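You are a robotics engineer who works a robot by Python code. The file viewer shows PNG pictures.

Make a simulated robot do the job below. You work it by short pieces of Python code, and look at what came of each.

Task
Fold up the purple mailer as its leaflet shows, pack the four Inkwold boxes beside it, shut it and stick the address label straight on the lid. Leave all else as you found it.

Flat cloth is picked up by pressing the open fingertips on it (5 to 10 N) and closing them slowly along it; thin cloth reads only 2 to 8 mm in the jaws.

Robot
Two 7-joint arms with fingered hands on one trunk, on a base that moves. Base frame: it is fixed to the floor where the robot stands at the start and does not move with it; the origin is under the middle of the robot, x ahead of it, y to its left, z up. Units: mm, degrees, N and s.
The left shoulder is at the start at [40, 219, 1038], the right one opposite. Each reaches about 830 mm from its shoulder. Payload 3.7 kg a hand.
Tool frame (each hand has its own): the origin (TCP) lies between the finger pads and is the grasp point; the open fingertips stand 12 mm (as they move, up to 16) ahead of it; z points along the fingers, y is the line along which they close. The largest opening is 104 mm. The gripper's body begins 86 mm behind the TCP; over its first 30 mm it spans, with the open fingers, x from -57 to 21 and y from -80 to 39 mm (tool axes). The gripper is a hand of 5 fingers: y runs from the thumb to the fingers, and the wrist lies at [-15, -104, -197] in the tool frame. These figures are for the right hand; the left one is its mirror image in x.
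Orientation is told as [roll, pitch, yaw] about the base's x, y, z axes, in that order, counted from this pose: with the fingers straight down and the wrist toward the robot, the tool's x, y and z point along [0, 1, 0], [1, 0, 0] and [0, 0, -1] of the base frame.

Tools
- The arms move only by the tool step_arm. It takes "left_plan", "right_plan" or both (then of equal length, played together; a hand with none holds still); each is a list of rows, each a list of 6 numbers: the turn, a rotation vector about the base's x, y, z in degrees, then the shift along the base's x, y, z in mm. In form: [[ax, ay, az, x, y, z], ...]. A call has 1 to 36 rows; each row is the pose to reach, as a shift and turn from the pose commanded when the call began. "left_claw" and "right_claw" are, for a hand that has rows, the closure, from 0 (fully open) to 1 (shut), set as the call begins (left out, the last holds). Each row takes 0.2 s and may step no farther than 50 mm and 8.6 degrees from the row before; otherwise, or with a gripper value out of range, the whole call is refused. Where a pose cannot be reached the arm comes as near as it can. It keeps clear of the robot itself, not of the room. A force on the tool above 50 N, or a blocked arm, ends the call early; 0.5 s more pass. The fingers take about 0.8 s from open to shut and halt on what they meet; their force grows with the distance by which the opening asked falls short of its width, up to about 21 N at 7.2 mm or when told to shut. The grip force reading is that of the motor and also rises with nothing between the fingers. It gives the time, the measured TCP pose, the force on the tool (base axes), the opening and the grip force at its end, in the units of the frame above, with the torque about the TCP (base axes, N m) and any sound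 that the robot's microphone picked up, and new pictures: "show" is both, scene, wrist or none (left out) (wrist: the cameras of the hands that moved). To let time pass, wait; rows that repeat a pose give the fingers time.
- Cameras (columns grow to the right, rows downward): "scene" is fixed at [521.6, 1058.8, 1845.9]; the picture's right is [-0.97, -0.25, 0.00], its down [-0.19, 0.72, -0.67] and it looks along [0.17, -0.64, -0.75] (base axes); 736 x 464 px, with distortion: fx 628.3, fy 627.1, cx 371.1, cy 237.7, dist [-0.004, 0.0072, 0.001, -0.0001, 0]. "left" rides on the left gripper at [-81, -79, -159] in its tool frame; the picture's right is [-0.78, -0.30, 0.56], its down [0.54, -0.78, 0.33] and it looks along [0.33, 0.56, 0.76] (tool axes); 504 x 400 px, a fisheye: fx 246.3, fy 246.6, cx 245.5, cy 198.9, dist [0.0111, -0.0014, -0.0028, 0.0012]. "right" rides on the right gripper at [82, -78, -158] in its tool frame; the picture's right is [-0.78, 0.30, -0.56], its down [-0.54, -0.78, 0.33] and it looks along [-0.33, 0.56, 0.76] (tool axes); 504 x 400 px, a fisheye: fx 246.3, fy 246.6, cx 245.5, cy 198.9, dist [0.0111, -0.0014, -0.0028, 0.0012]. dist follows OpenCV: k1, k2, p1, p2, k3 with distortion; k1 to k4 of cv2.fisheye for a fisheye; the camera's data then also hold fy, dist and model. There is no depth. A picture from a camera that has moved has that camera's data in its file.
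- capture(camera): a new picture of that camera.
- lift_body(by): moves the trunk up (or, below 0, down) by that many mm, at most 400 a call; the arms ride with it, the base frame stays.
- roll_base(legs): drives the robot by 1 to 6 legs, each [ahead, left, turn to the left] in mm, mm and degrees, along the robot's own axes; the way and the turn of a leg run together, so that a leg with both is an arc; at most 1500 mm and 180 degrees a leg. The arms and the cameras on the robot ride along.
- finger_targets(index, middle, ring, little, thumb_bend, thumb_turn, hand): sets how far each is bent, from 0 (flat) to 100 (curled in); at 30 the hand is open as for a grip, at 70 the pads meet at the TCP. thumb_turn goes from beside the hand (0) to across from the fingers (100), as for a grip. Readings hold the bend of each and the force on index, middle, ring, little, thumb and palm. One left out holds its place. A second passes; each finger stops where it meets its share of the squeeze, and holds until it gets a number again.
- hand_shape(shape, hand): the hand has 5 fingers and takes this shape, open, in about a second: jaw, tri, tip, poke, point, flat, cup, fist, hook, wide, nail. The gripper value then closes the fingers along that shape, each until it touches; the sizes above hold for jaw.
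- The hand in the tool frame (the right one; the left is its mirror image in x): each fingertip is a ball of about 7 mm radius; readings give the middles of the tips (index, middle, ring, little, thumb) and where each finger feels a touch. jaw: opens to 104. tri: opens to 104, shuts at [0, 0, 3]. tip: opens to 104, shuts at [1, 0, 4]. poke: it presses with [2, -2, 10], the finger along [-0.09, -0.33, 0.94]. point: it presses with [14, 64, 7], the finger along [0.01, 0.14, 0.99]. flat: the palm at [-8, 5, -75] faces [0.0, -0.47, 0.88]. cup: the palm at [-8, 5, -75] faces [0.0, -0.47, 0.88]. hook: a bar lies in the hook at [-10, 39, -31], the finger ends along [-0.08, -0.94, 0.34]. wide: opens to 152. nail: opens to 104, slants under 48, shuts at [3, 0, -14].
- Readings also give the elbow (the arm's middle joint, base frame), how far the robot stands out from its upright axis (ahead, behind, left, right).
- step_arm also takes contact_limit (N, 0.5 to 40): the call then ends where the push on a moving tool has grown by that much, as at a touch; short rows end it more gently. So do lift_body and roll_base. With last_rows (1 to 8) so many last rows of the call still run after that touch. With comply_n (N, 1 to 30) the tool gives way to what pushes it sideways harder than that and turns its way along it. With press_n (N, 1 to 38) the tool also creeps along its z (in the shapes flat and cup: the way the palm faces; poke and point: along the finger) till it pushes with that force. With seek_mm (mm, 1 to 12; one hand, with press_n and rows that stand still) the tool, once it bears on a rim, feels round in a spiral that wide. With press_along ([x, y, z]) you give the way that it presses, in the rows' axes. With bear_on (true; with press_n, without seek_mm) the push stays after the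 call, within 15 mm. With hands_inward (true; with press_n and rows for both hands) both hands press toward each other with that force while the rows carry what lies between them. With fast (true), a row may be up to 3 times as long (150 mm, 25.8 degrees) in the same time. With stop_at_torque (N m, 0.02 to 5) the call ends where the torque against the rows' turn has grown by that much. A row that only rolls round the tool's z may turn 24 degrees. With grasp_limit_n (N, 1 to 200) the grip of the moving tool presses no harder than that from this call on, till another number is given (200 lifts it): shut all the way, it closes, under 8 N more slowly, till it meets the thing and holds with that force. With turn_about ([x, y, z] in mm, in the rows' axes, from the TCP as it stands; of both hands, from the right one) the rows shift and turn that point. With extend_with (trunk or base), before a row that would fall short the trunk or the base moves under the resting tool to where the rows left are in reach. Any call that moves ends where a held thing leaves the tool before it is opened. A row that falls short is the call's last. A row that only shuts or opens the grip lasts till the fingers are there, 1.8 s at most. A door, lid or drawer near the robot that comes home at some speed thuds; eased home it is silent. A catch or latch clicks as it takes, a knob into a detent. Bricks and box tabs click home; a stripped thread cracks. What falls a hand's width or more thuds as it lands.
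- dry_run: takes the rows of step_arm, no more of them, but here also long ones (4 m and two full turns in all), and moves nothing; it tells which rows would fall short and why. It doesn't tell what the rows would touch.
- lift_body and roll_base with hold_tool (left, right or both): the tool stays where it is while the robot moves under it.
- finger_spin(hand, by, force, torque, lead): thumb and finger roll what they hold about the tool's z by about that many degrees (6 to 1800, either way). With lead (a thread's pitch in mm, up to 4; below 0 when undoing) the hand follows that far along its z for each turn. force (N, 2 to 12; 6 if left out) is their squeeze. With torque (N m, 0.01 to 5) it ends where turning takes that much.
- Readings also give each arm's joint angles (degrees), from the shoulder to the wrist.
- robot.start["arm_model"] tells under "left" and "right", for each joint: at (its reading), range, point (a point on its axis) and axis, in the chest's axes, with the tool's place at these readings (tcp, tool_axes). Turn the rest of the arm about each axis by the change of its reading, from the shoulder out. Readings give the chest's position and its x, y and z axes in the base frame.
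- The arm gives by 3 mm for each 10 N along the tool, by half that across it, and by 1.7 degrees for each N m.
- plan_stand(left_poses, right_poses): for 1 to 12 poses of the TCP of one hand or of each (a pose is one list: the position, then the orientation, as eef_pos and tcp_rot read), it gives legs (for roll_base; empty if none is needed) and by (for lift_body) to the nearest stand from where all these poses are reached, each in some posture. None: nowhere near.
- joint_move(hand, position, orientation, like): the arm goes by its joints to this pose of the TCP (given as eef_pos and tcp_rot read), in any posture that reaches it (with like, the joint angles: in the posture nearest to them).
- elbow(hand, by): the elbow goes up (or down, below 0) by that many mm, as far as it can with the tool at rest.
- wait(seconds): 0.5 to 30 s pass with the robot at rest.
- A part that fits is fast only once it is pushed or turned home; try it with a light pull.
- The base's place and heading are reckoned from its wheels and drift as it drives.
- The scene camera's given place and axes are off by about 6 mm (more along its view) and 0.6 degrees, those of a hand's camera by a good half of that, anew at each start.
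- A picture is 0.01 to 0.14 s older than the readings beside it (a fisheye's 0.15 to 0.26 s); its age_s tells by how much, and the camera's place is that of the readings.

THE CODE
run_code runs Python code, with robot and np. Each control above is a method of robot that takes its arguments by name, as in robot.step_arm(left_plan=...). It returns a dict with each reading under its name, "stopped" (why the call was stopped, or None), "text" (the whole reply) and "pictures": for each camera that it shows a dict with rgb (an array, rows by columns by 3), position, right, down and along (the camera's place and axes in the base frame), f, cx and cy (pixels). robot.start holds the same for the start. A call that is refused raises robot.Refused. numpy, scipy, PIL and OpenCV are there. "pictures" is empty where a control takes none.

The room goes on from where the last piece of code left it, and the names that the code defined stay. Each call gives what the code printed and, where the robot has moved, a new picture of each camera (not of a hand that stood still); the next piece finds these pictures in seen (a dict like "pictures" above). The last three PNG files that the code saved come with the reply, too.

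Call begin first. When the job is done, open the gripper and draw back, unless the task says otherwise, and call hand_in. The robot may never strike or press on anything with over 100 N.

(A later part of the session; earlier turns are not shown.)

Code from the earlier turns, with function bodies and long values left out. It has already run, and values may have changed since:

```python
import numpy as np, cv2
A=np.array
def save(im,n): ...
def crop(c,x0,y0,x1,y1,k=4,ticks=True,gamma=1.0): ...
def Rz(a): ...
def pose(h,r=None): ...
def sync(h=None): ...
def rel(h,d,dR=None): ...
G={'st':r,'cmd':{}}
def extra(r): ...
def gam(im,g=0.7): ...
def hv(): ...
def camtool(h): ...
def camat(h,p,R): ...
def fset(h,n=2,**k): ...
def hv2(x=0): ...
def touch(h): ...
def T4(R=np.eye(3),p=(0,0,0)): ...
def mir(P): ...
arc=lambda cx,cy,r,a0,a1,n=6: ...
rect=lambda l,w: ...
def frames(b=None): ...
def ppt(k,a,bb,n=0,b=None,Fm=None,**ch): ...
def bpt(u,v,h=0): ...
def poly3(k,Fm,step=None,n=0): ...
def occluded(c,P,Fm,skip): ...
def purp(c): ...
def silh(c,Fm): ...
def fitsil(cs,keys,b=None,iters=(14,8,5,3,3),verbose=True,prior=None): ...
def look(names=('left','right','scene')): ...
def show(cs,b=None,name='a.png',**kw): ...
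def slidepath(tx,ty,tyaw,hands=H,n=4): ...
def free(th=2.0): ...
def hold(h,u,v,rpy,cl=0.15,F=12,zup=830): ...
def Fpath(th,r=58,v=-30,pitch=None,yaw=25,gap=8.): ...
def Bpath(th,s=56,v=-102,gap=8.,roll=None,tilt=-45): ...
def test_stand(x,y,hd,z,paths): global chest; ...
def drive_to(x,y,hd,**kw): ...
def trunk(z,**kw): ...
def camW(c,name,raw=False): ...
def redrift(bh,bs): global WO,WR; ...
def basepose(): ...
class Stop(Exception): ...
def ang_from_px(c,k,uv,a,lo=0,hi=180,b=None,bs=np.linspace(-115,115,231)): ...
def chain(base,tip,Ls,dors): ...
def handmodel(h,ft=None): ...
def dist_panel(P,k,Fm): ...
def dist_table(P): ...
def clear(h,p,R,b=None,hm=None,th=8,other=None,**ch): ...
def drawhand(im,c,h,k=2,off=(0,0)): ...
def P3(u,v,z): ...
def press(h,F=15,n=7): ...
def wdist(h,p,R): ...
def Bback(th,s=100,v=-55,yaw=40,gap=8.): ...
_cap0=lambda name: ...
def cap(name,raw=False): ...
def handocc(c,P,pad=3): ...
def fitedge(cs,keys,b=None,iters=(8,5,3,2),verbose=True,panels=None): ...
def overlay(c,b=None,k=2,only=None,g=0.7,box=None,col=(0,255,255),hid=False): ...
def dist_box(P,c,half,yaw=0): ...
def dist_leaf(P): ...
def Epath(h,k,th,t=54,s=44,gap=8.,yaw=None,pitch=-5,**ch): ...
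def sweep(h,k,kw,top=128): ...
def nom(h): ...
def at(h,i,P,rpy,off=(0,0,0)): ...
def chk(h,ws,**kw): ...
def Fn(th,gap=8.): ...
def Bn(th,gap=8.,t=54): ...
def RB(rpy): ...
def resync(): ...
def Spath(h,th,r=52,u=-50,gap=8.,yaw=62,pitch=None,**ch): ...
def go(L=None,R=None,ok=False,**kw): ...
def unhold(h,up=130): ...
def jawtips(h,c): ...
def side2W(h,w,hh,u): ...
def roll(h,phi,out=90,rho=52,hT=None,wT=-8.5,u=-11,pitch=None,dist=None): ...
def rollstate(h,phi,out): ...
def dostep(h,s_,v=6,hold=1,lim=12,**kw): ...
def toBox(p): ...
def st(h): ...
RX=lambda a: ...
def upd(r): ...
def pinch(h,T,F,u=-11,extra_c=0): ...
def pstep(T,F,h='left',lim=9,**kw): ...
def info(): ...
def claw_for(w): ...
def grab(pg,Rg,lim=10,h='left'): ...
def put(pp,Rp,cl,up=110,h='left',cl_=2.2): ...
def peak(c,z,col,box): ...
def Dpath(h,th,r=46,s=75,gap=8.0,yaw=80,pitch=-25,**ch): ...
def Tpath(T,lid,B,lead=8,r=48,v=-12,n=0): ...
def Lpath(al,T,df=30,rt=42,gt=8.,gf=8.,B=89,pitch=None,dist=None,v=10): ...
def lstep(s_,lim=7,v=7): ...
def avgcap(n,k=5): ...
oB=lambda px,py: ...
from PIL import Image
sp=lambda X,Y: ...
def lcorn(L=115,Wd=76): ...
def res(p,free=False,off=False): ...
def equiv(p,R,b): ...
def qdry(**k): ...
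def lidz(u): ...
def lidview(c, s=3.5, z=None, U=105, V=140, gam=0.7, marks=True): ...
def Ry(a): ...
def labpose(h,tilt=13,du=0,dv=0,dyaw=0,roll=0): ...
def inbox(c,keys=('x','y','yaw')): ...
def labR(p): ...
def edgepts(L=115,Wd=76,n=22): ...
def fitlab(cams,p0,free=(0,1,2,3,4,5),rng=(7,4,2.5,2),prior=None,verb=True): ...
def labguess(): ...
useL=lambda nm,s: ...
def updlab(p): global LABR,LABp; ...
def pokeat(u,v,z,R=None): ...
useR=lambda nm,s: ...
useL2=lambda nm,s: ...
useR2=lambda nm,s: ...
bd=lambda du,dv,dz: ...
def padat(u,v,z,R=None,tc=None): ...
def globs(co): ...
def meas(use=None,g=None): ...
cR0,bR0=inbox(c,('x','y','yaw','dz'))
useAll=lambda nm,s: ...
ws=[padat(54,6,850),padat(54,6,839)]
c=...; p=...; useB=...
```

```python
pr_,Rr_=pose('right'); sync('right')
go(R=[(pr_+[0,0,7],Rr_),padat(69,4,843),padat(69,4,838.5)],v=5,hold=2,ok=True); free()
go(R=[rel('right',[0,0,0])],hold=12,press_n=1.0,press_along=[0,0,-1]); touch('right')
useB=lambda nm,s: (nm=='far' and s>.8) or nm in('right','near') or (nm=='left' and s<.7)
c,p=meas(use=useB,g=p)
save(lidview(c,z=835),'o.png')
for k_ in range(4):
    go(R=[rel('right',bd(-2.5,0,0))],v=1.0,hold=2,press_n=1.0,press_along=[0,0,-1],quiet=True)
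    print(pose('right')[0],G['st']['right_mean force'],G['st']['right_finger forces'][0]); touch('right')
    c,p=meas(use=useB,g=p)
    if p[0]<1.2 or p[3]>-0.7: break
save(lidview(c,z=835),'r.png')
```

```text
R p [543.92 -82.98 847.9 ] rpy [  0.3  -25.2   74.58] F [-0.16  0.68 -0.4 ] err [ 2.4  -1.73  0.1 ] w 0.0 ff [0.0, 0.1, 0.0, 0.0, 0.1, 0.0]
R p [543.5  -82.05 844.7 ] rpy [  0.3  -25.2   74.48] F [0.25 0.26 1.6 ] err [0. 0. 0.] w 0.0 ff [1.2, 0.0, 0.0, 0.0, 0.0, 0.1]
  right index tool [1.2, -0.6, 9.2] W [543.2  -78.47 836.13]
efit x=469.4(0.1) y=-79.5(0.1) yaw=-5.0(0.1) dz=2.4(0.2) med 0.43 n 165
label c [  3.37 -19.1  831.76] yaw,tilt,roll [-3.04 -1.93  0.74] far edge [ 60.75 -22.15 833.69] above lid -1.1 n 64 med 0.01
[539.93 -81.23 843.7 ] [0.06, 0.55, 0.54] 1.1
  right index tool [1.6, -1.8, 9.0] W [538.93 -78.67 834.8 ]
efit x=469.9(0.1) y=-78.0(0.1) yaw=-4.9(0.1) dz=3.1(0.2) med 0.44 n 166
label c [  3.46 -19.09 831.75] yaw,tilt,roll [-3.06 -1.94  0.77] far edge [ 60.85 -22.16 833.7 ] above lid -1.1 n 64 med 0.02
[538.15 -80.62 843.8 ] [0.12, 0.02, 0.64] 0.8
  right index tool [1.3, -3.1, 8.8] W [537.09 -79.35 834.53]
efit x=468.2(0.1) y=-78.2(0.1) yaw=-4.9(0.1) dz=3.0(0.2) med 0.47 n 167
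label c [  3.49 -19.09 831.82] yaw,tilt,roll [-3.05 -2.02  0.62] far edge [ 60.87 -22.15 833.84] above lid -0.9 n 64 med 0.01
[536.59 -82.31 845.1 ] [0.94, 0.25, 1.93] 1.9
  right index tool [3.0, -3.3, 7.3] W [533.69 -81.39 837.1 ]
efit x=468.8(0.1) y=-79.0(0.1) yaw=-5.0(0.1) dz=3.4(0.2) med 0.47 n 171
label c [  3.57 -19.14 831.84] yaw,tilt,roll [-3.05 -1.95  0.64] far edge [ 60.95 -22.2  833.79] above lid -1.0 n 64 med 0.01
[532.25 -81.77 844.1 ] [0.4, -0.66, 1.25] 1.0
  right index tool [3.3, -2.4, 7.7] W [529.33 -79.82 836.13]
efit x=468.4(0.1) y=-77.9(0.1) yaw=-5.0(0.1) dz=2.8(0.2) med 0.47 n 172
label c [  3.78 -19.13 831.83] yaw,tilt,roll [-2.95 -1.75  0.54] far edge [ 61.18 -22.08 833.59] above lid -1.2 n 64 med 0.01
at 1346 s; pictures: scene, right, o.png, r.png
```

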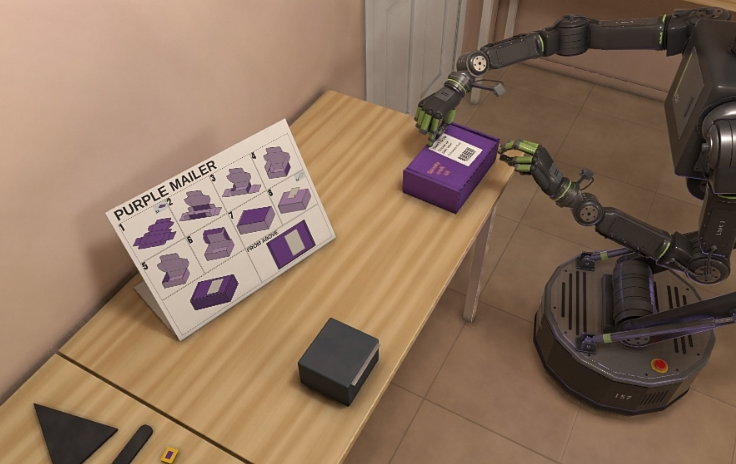

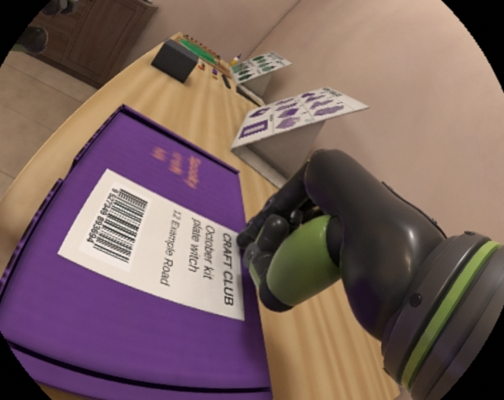

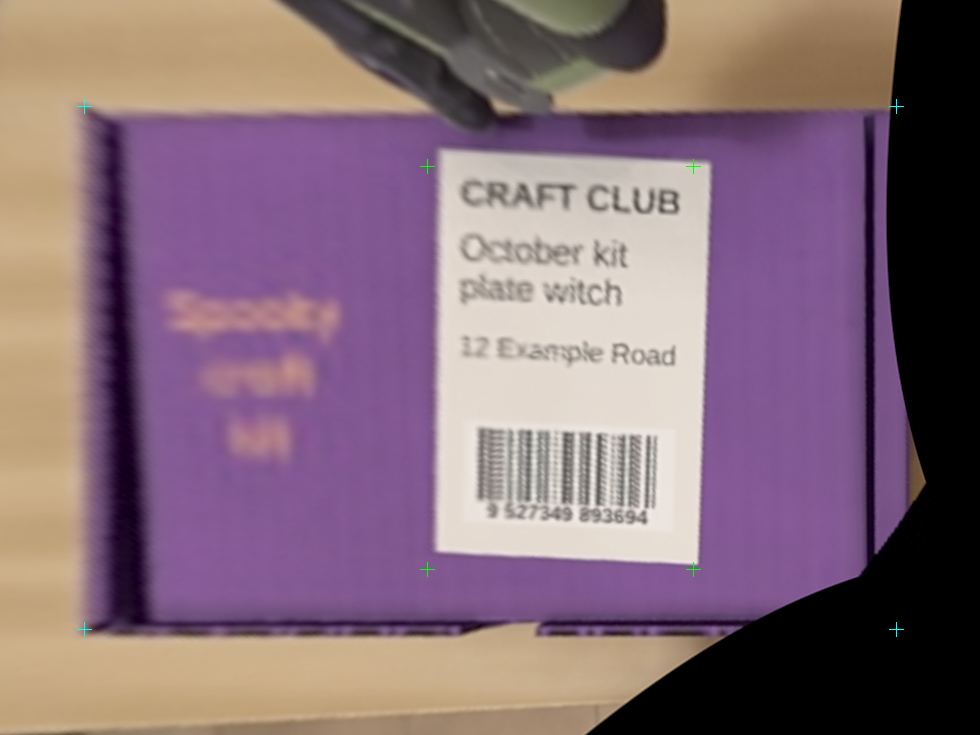

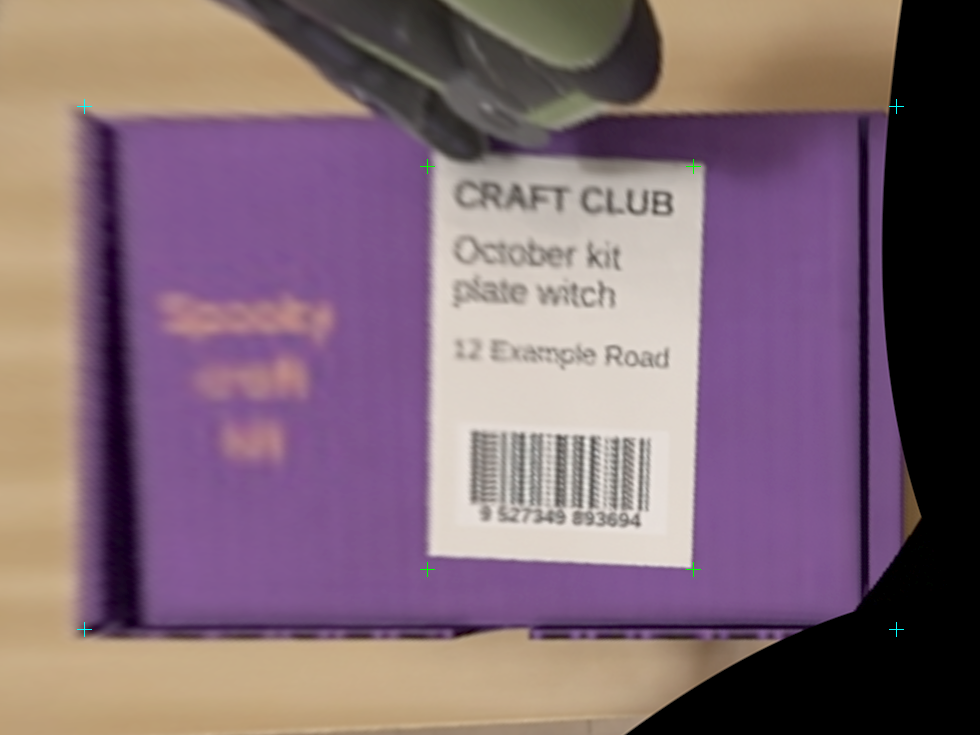

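```python
pr_,Rr_=pose('right'); sync()
go(R=[(pr_+[0,0,12],Rr_)],v=5,hold=1,ok=True,quiet=True); free()
wl=[(A([290,60,930.]),RB([0,-75,0]))]
print(qdry(L=wl)); go(L=wl,v=20,ok=True)
Rr2=RB([0,-20,80])
def onlab(a,b): q=Rz(-2.9)@A([a,b,0.]); return 3.7+q[0],-20+q[1]
def dab(a,b,F=8):
    uu,vv_=onlab(a,b); zl=835+ (uu-47)*0.026
    go(R=[padat(uu,vv_,zl+12),padat(uu,vv_,zl+2.5)],v=10,hold=1,ok=True,quiet=True); free()
    go(R=[rel('right',[0,0,0])],hold=4,press_n=2,press_along=[0,0,-1],quiet=True); z1=pose('right')[0][2]
    go(R=[rel('right',[0,0,0])],hold=9,press_n=F,press_along=[0,0,-1],quiet=True); z2=pose('right')[0][2]
    print((a,b),'z',z1,z2,'F',G['st']['right_mean force'],G['st']['right_finger forces'][0]); touch('right')
    pr_,Rr_=pose('right'); sync('right')
    go(R=[(pr_+[0,0,14],Rr_)],v=6,hold=1,ok=True,quiet=True); free()
    if z1-z2>6: raise Stop('lid sinks')
for ab in [(42,0),(0,0)]: dab(*ab)
c,p=meas(use=lambda nm,s: nm in('right','near'),g=p)
save(lidview(c,z=835),'r.png')
```

```text
every row is in reach
L p [289.84  60.83 929.3 ] rpy [  0.4  -75.1   -5.62] F [-0.16  0.68 -0.5 ] err [-0.16  0.83 -0.7 ] w 10.5 ff [0.0, 0.0, 0.1, 0.0, 0.0, 0.0]
(42, 0) z 844.4999999999999 844.1999999999999 F [-0.5, -0.46, 7.22] 8.1
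  right index tool [5.1, 4.3, 11.5] W [513.35 -96.62 834.91]
(0, 0) z 843.4999999999999 843.2999999999998 F [-0.35, -0.41, 7.21] 8.5
  right index tool [5.5, 3.5, 11.1] W [470.19 -90.24 834.1 ]
efit x=468.6(0.1) y=-78.8(0.1) yaw=-5.1(0.1) dz=1.9(0.3) med 0.49 n 327
label c [-112.49  -94.24  915.17] yaw,tilt,roll [161.62  48.23 206.52] far edge [-148.84  -82.17  872.29] above lid 41.9 n 1 med 0.0
at 1362 s; pictures: scene, right, left, r.png
```

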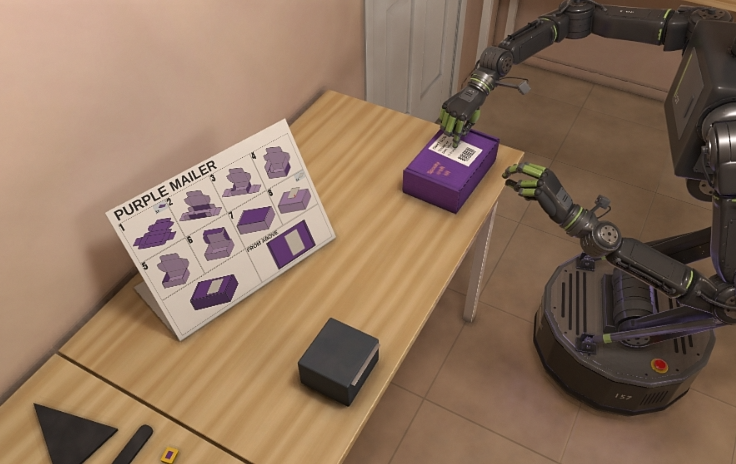

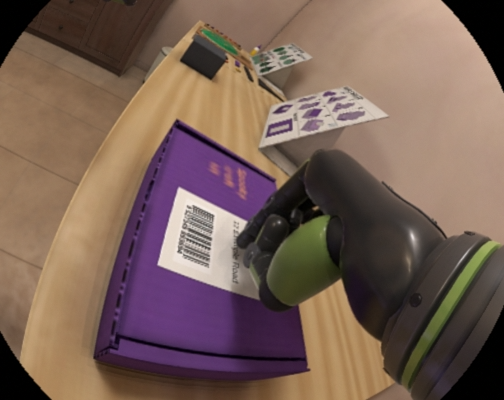

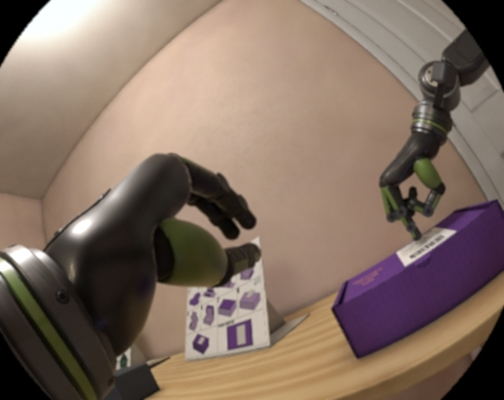

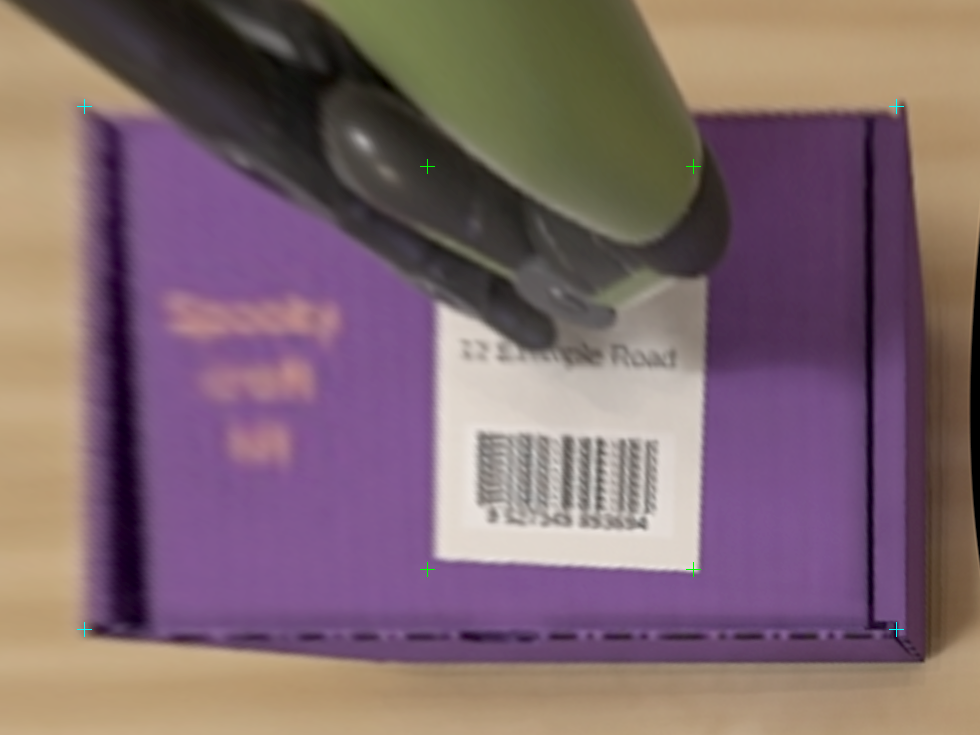

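```python
for ab in [(-42,0),(-45,25),(-20,24),(0,25),(22,24),(45,25),(45,-27),(22,-26),(0,-27),(-20,-26),(-45,-27)]: dab(*ab)
dab(0,0,F=11)
go(R=[pokeat(70,-40,890)],v=15,w=4,hold=2,ok=True)
c,p=meas(use=useAll,g=A([3.7,-20.4,831,-2.9,-1.5,0.8]))
save(lidview(c,z=835),'r.png')
Image.fromarray(c['rgb']).resize((1008,800),Image.BICUBIC).save('o.png')
```

```text
(-42, 0) z 841.6999999999999 841.7999999999998 F [-0.04, -1.51, 7.32] 7.8
  right index tool [5.2, 3.9, 11.3] W [429.27 -84.31 832.56]
(-45, 25) z 841.3999999999999 840.9999999999999 F [0.35, -0.84, 7.04] 7.8
  right index tool [5.6, 4.5, 11.0] W [428.82 -59.6  832.25]
(-20, 24) z 842.2999999999998 843.0999999999999 F [0.52, -0.58, 7.08] 8.1
  right index tool [3.3, 3.1, 11.1] W [457.02 -66.34 833.78]
(0, 25) z 843.7999999999998 843.4999999999999 F [-0.21, -0.69, 7.08] 9.2
  right index tool [5.9, 3.7, 11.8] W [472.63 -64.06 833.71]
(22, 24) z 843.8999999999999 843.9999999999999 F [-1.27, -1.43, 7.31] 8.0
  right index tool [4.5, 3.6, 11.1] W [498.43 -70.27 834.84]
(45, 25) z 845.4999999999999 845.0999999999999 F [-0.65, -0.66, 7.05] 8.6
  right index tool [4.9, 3.5, 10.7] W [519.15 -72.77 836.31]
(45, -27) z 844.0999999999999 843.8999999999999 F [-0.21, -1.07, 6.99] 7.9
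  right index tool [3.6, 3.7, 11.1] W [ 512.88 -124.02  834.79]
(22, -26) z 844.2999999999998 844.1999999999999 F [0.54, -1.3, 7.15] 7.8
  right index tool [4.5, 2.8, 11.3] W [ 490.46 -120.1   834.6 ]
(0, -27) z 844.1999999999999 843.6999999999999 F [0.49, -0.15, 7.13] 8.3
  right index tool [4.9, 4.0, 11.0] W [ 467.29 -114.41  834.77]
(-20, -26) z 842.5999999999999 842.3999999999999 F [-1.07, -0.97, 7.05] 7.5
  right index tool [5.6, 3.9, 10.9] W [ 446.13 -114.02  833.55]
(-45, -27) z 842.3999999999999 842.0999999999999 F [0.0, -0.78, 7.08] 8.5
  right index tool [4.5, 3.8, 10.9] W [ 424.37 -110.99  833.25]
(0, 0) z 843.5999999999999 844.0999999999999 F [-0.69, -0.74, 9.58] 10.6
  right index tool [4.7, 4.6, 10.5] W [473.43 -90.87 835.85]
R p [ 537.94 -126.95  901.8 ] rpy [ 0.2   0.   74.78] F [-0.2   0.88 -0.6 ] err [ 0.08 -0.29  1.  ] w 0.0 ff [0.0, 0.0, 0.0, 0.0, 0.0, 0.1]
efit x=467.6(0.1) y=-77.1(0.1) yaw=-4.8(0.1) dz=3.5(0.3) med 0.58 n 353
label c [  3.23 -21.39 831.75] yaw,tilt,roll [-2.78 -1.41  1.2 ] far edge [ 60.65 -24.18 833.17] above lid -1.6 n 88 med 0.02
at 1437 s; pictures: scene, right, r.png, o.png
```

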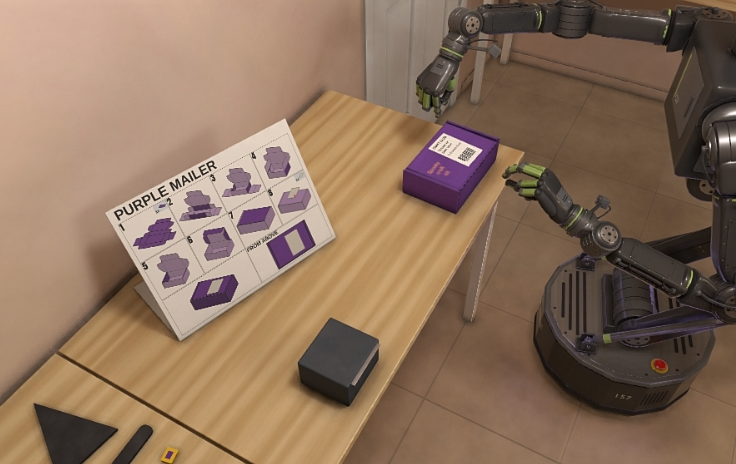

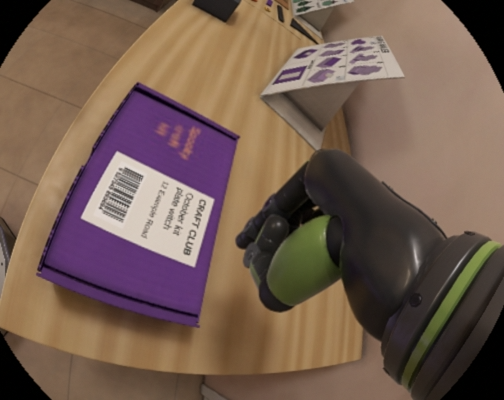

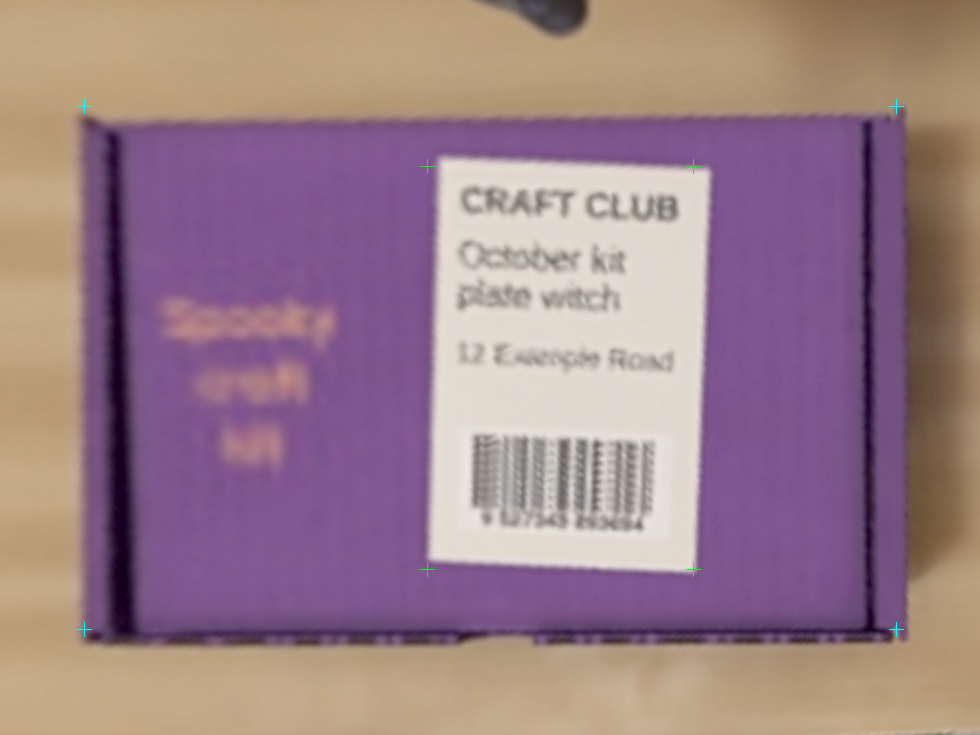

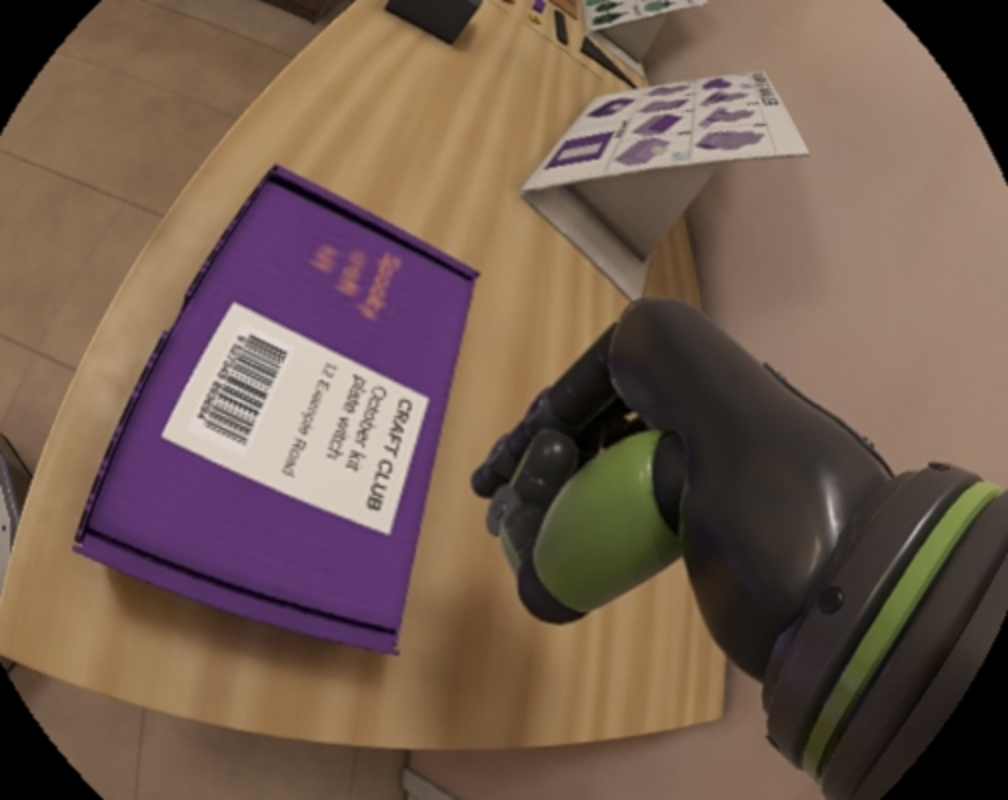

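```python
wr=[(A([480,-220,980.]),RB([0,0,70])),(A([300,-380,1000.]),RB([0,0,50]))]
wl=[(A([215,110,950.]),RB([0,-70,5]))]
print(qdry(R=wr),qdry(L=wl))
go(R=wr,v=30,ok=True); go(L=wl,v=20,ok=True)
for h_ in ('left','right'):
    r=upd(robot.hand_shape(shape='jaw',hand=h_)); extra(r)
sync()
go(L=[rel('left',[0,0,0])],R=[rel('right',[0,0,0])],lc=0.0,rc=0.0,hold=5,ok=True)
r=upd(robot.wait(seconds=5)); extra(r)
cS=avgcap('scene',3)
s0=robot.start['pictures']['scene']['rgb']
Image.fromarray(np.vstack([s0,cS['rgb']])).resize((1104,1392),Image.BICUBIC).save('cmp.png')
save(crop(cS,390,105,530,225,k=7),'s.png')
print(G['st']['left_gripper_width'],G['st']['right_gripper_width'],G['st']['left_finger forces'],G['st']['right_finger forces'])
```

```text
every row is in reach every row is in reach
R p [ 301.03 -380.94  999.8 ] rpy [-0.1  -0.3  44.88] F [ 0.55 -0.18 -0.7 ] err [ 1.03 -0.94 -0.2 ] w 0.0 ff [0.0, 0.0, 0.0, 0.1, 0.1, 0.1]
L p [217.1  110.16 950.1 ] rpy [  0.6  -70.1   -0.42] F [ 0.22 -0.05  0.  ] err [2.1  0.16 0.1 ] w 10.5 ff [0.0, 0.0, 0.0, 0.1, 0.0, 0.0]
L p [217.01 110.14 950.  ] rpy [  0.7  -70.1   -0.42] F [ 0.34 -0.13  0.1 ] err [0. 0. 0.] w 103.4 ff [0.0, 0.0, 0.1, 0.0, 0.0, 0.0]
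R p [ 300.62 -380.93  999.9 ] rpy [-0.1  -0.4  44.88] F [ 0.46 -0.2  -0.4 ] err [0.  0.  0.1] w 96.5 ff [0.0, 0.0, 0.0, 0.1, 0.1, 0.0]
103.4 96.5 [0.0, 0.1, 0.1, 0.0, 0.0, 0.0] [0.1, 0.0, 0.0, 0.1, 0.1, 0.0]
at 1452 s; pictures: scene, right, left, cmp.png, s.png
```

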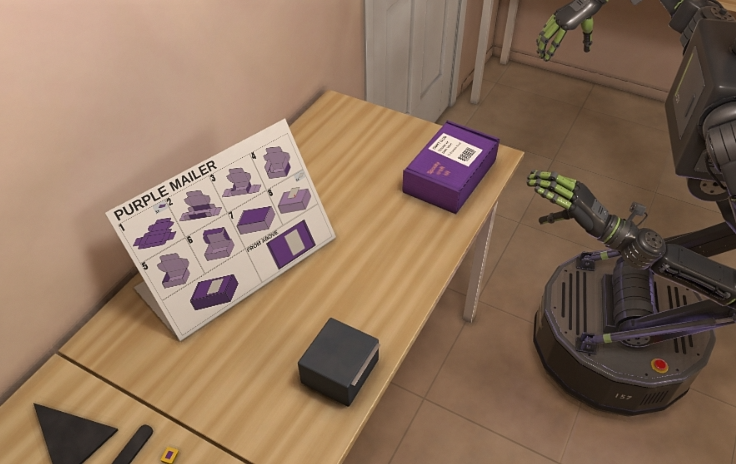

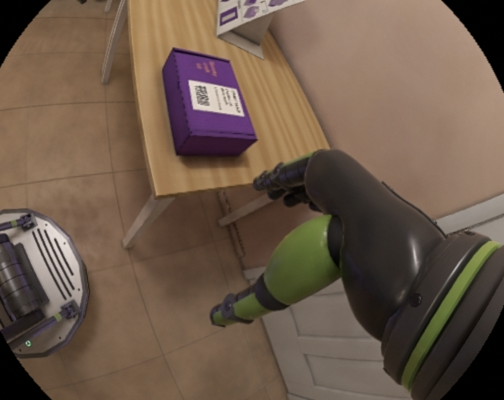

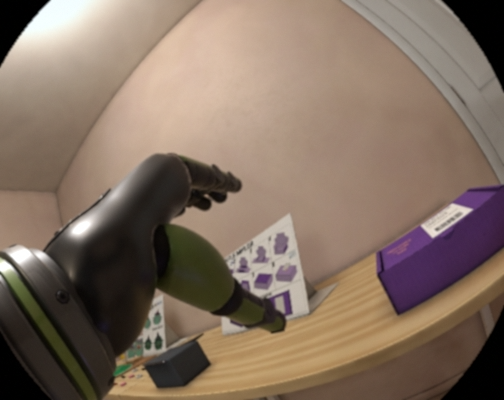

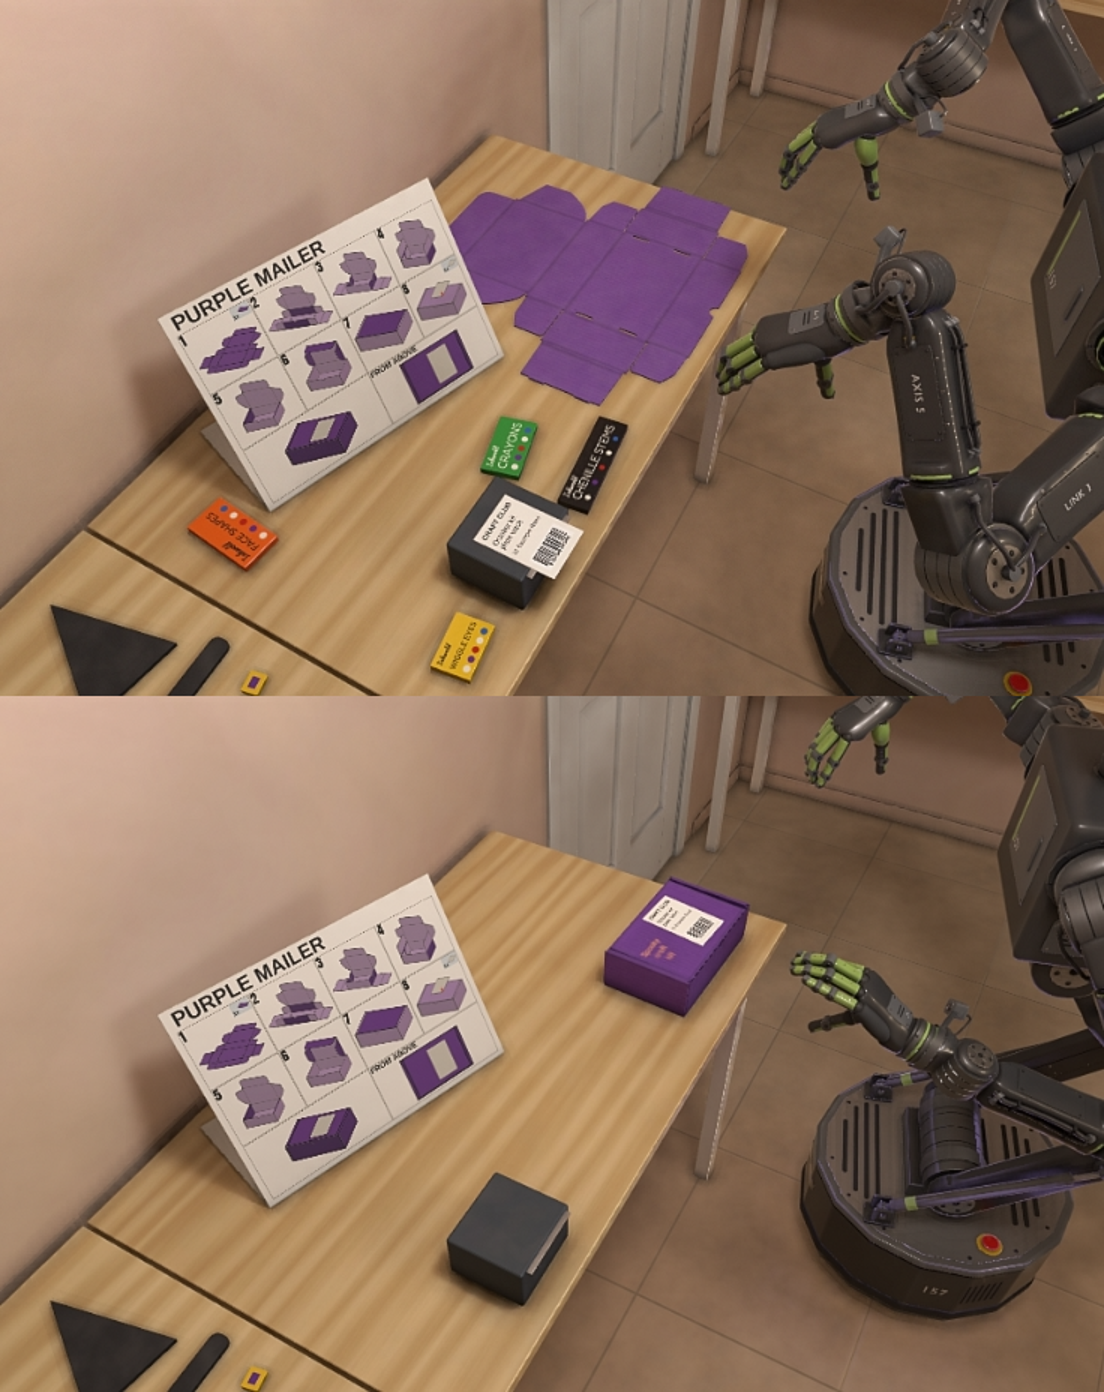

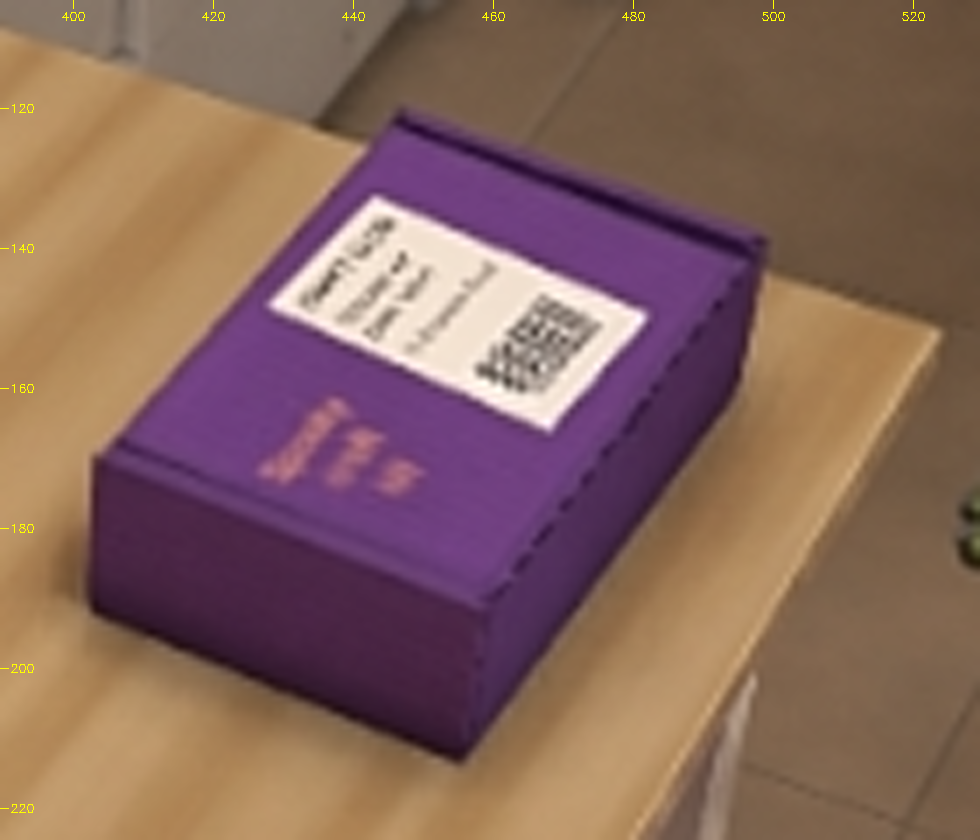

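Request:
hand_in()

```text
Handed in.
```

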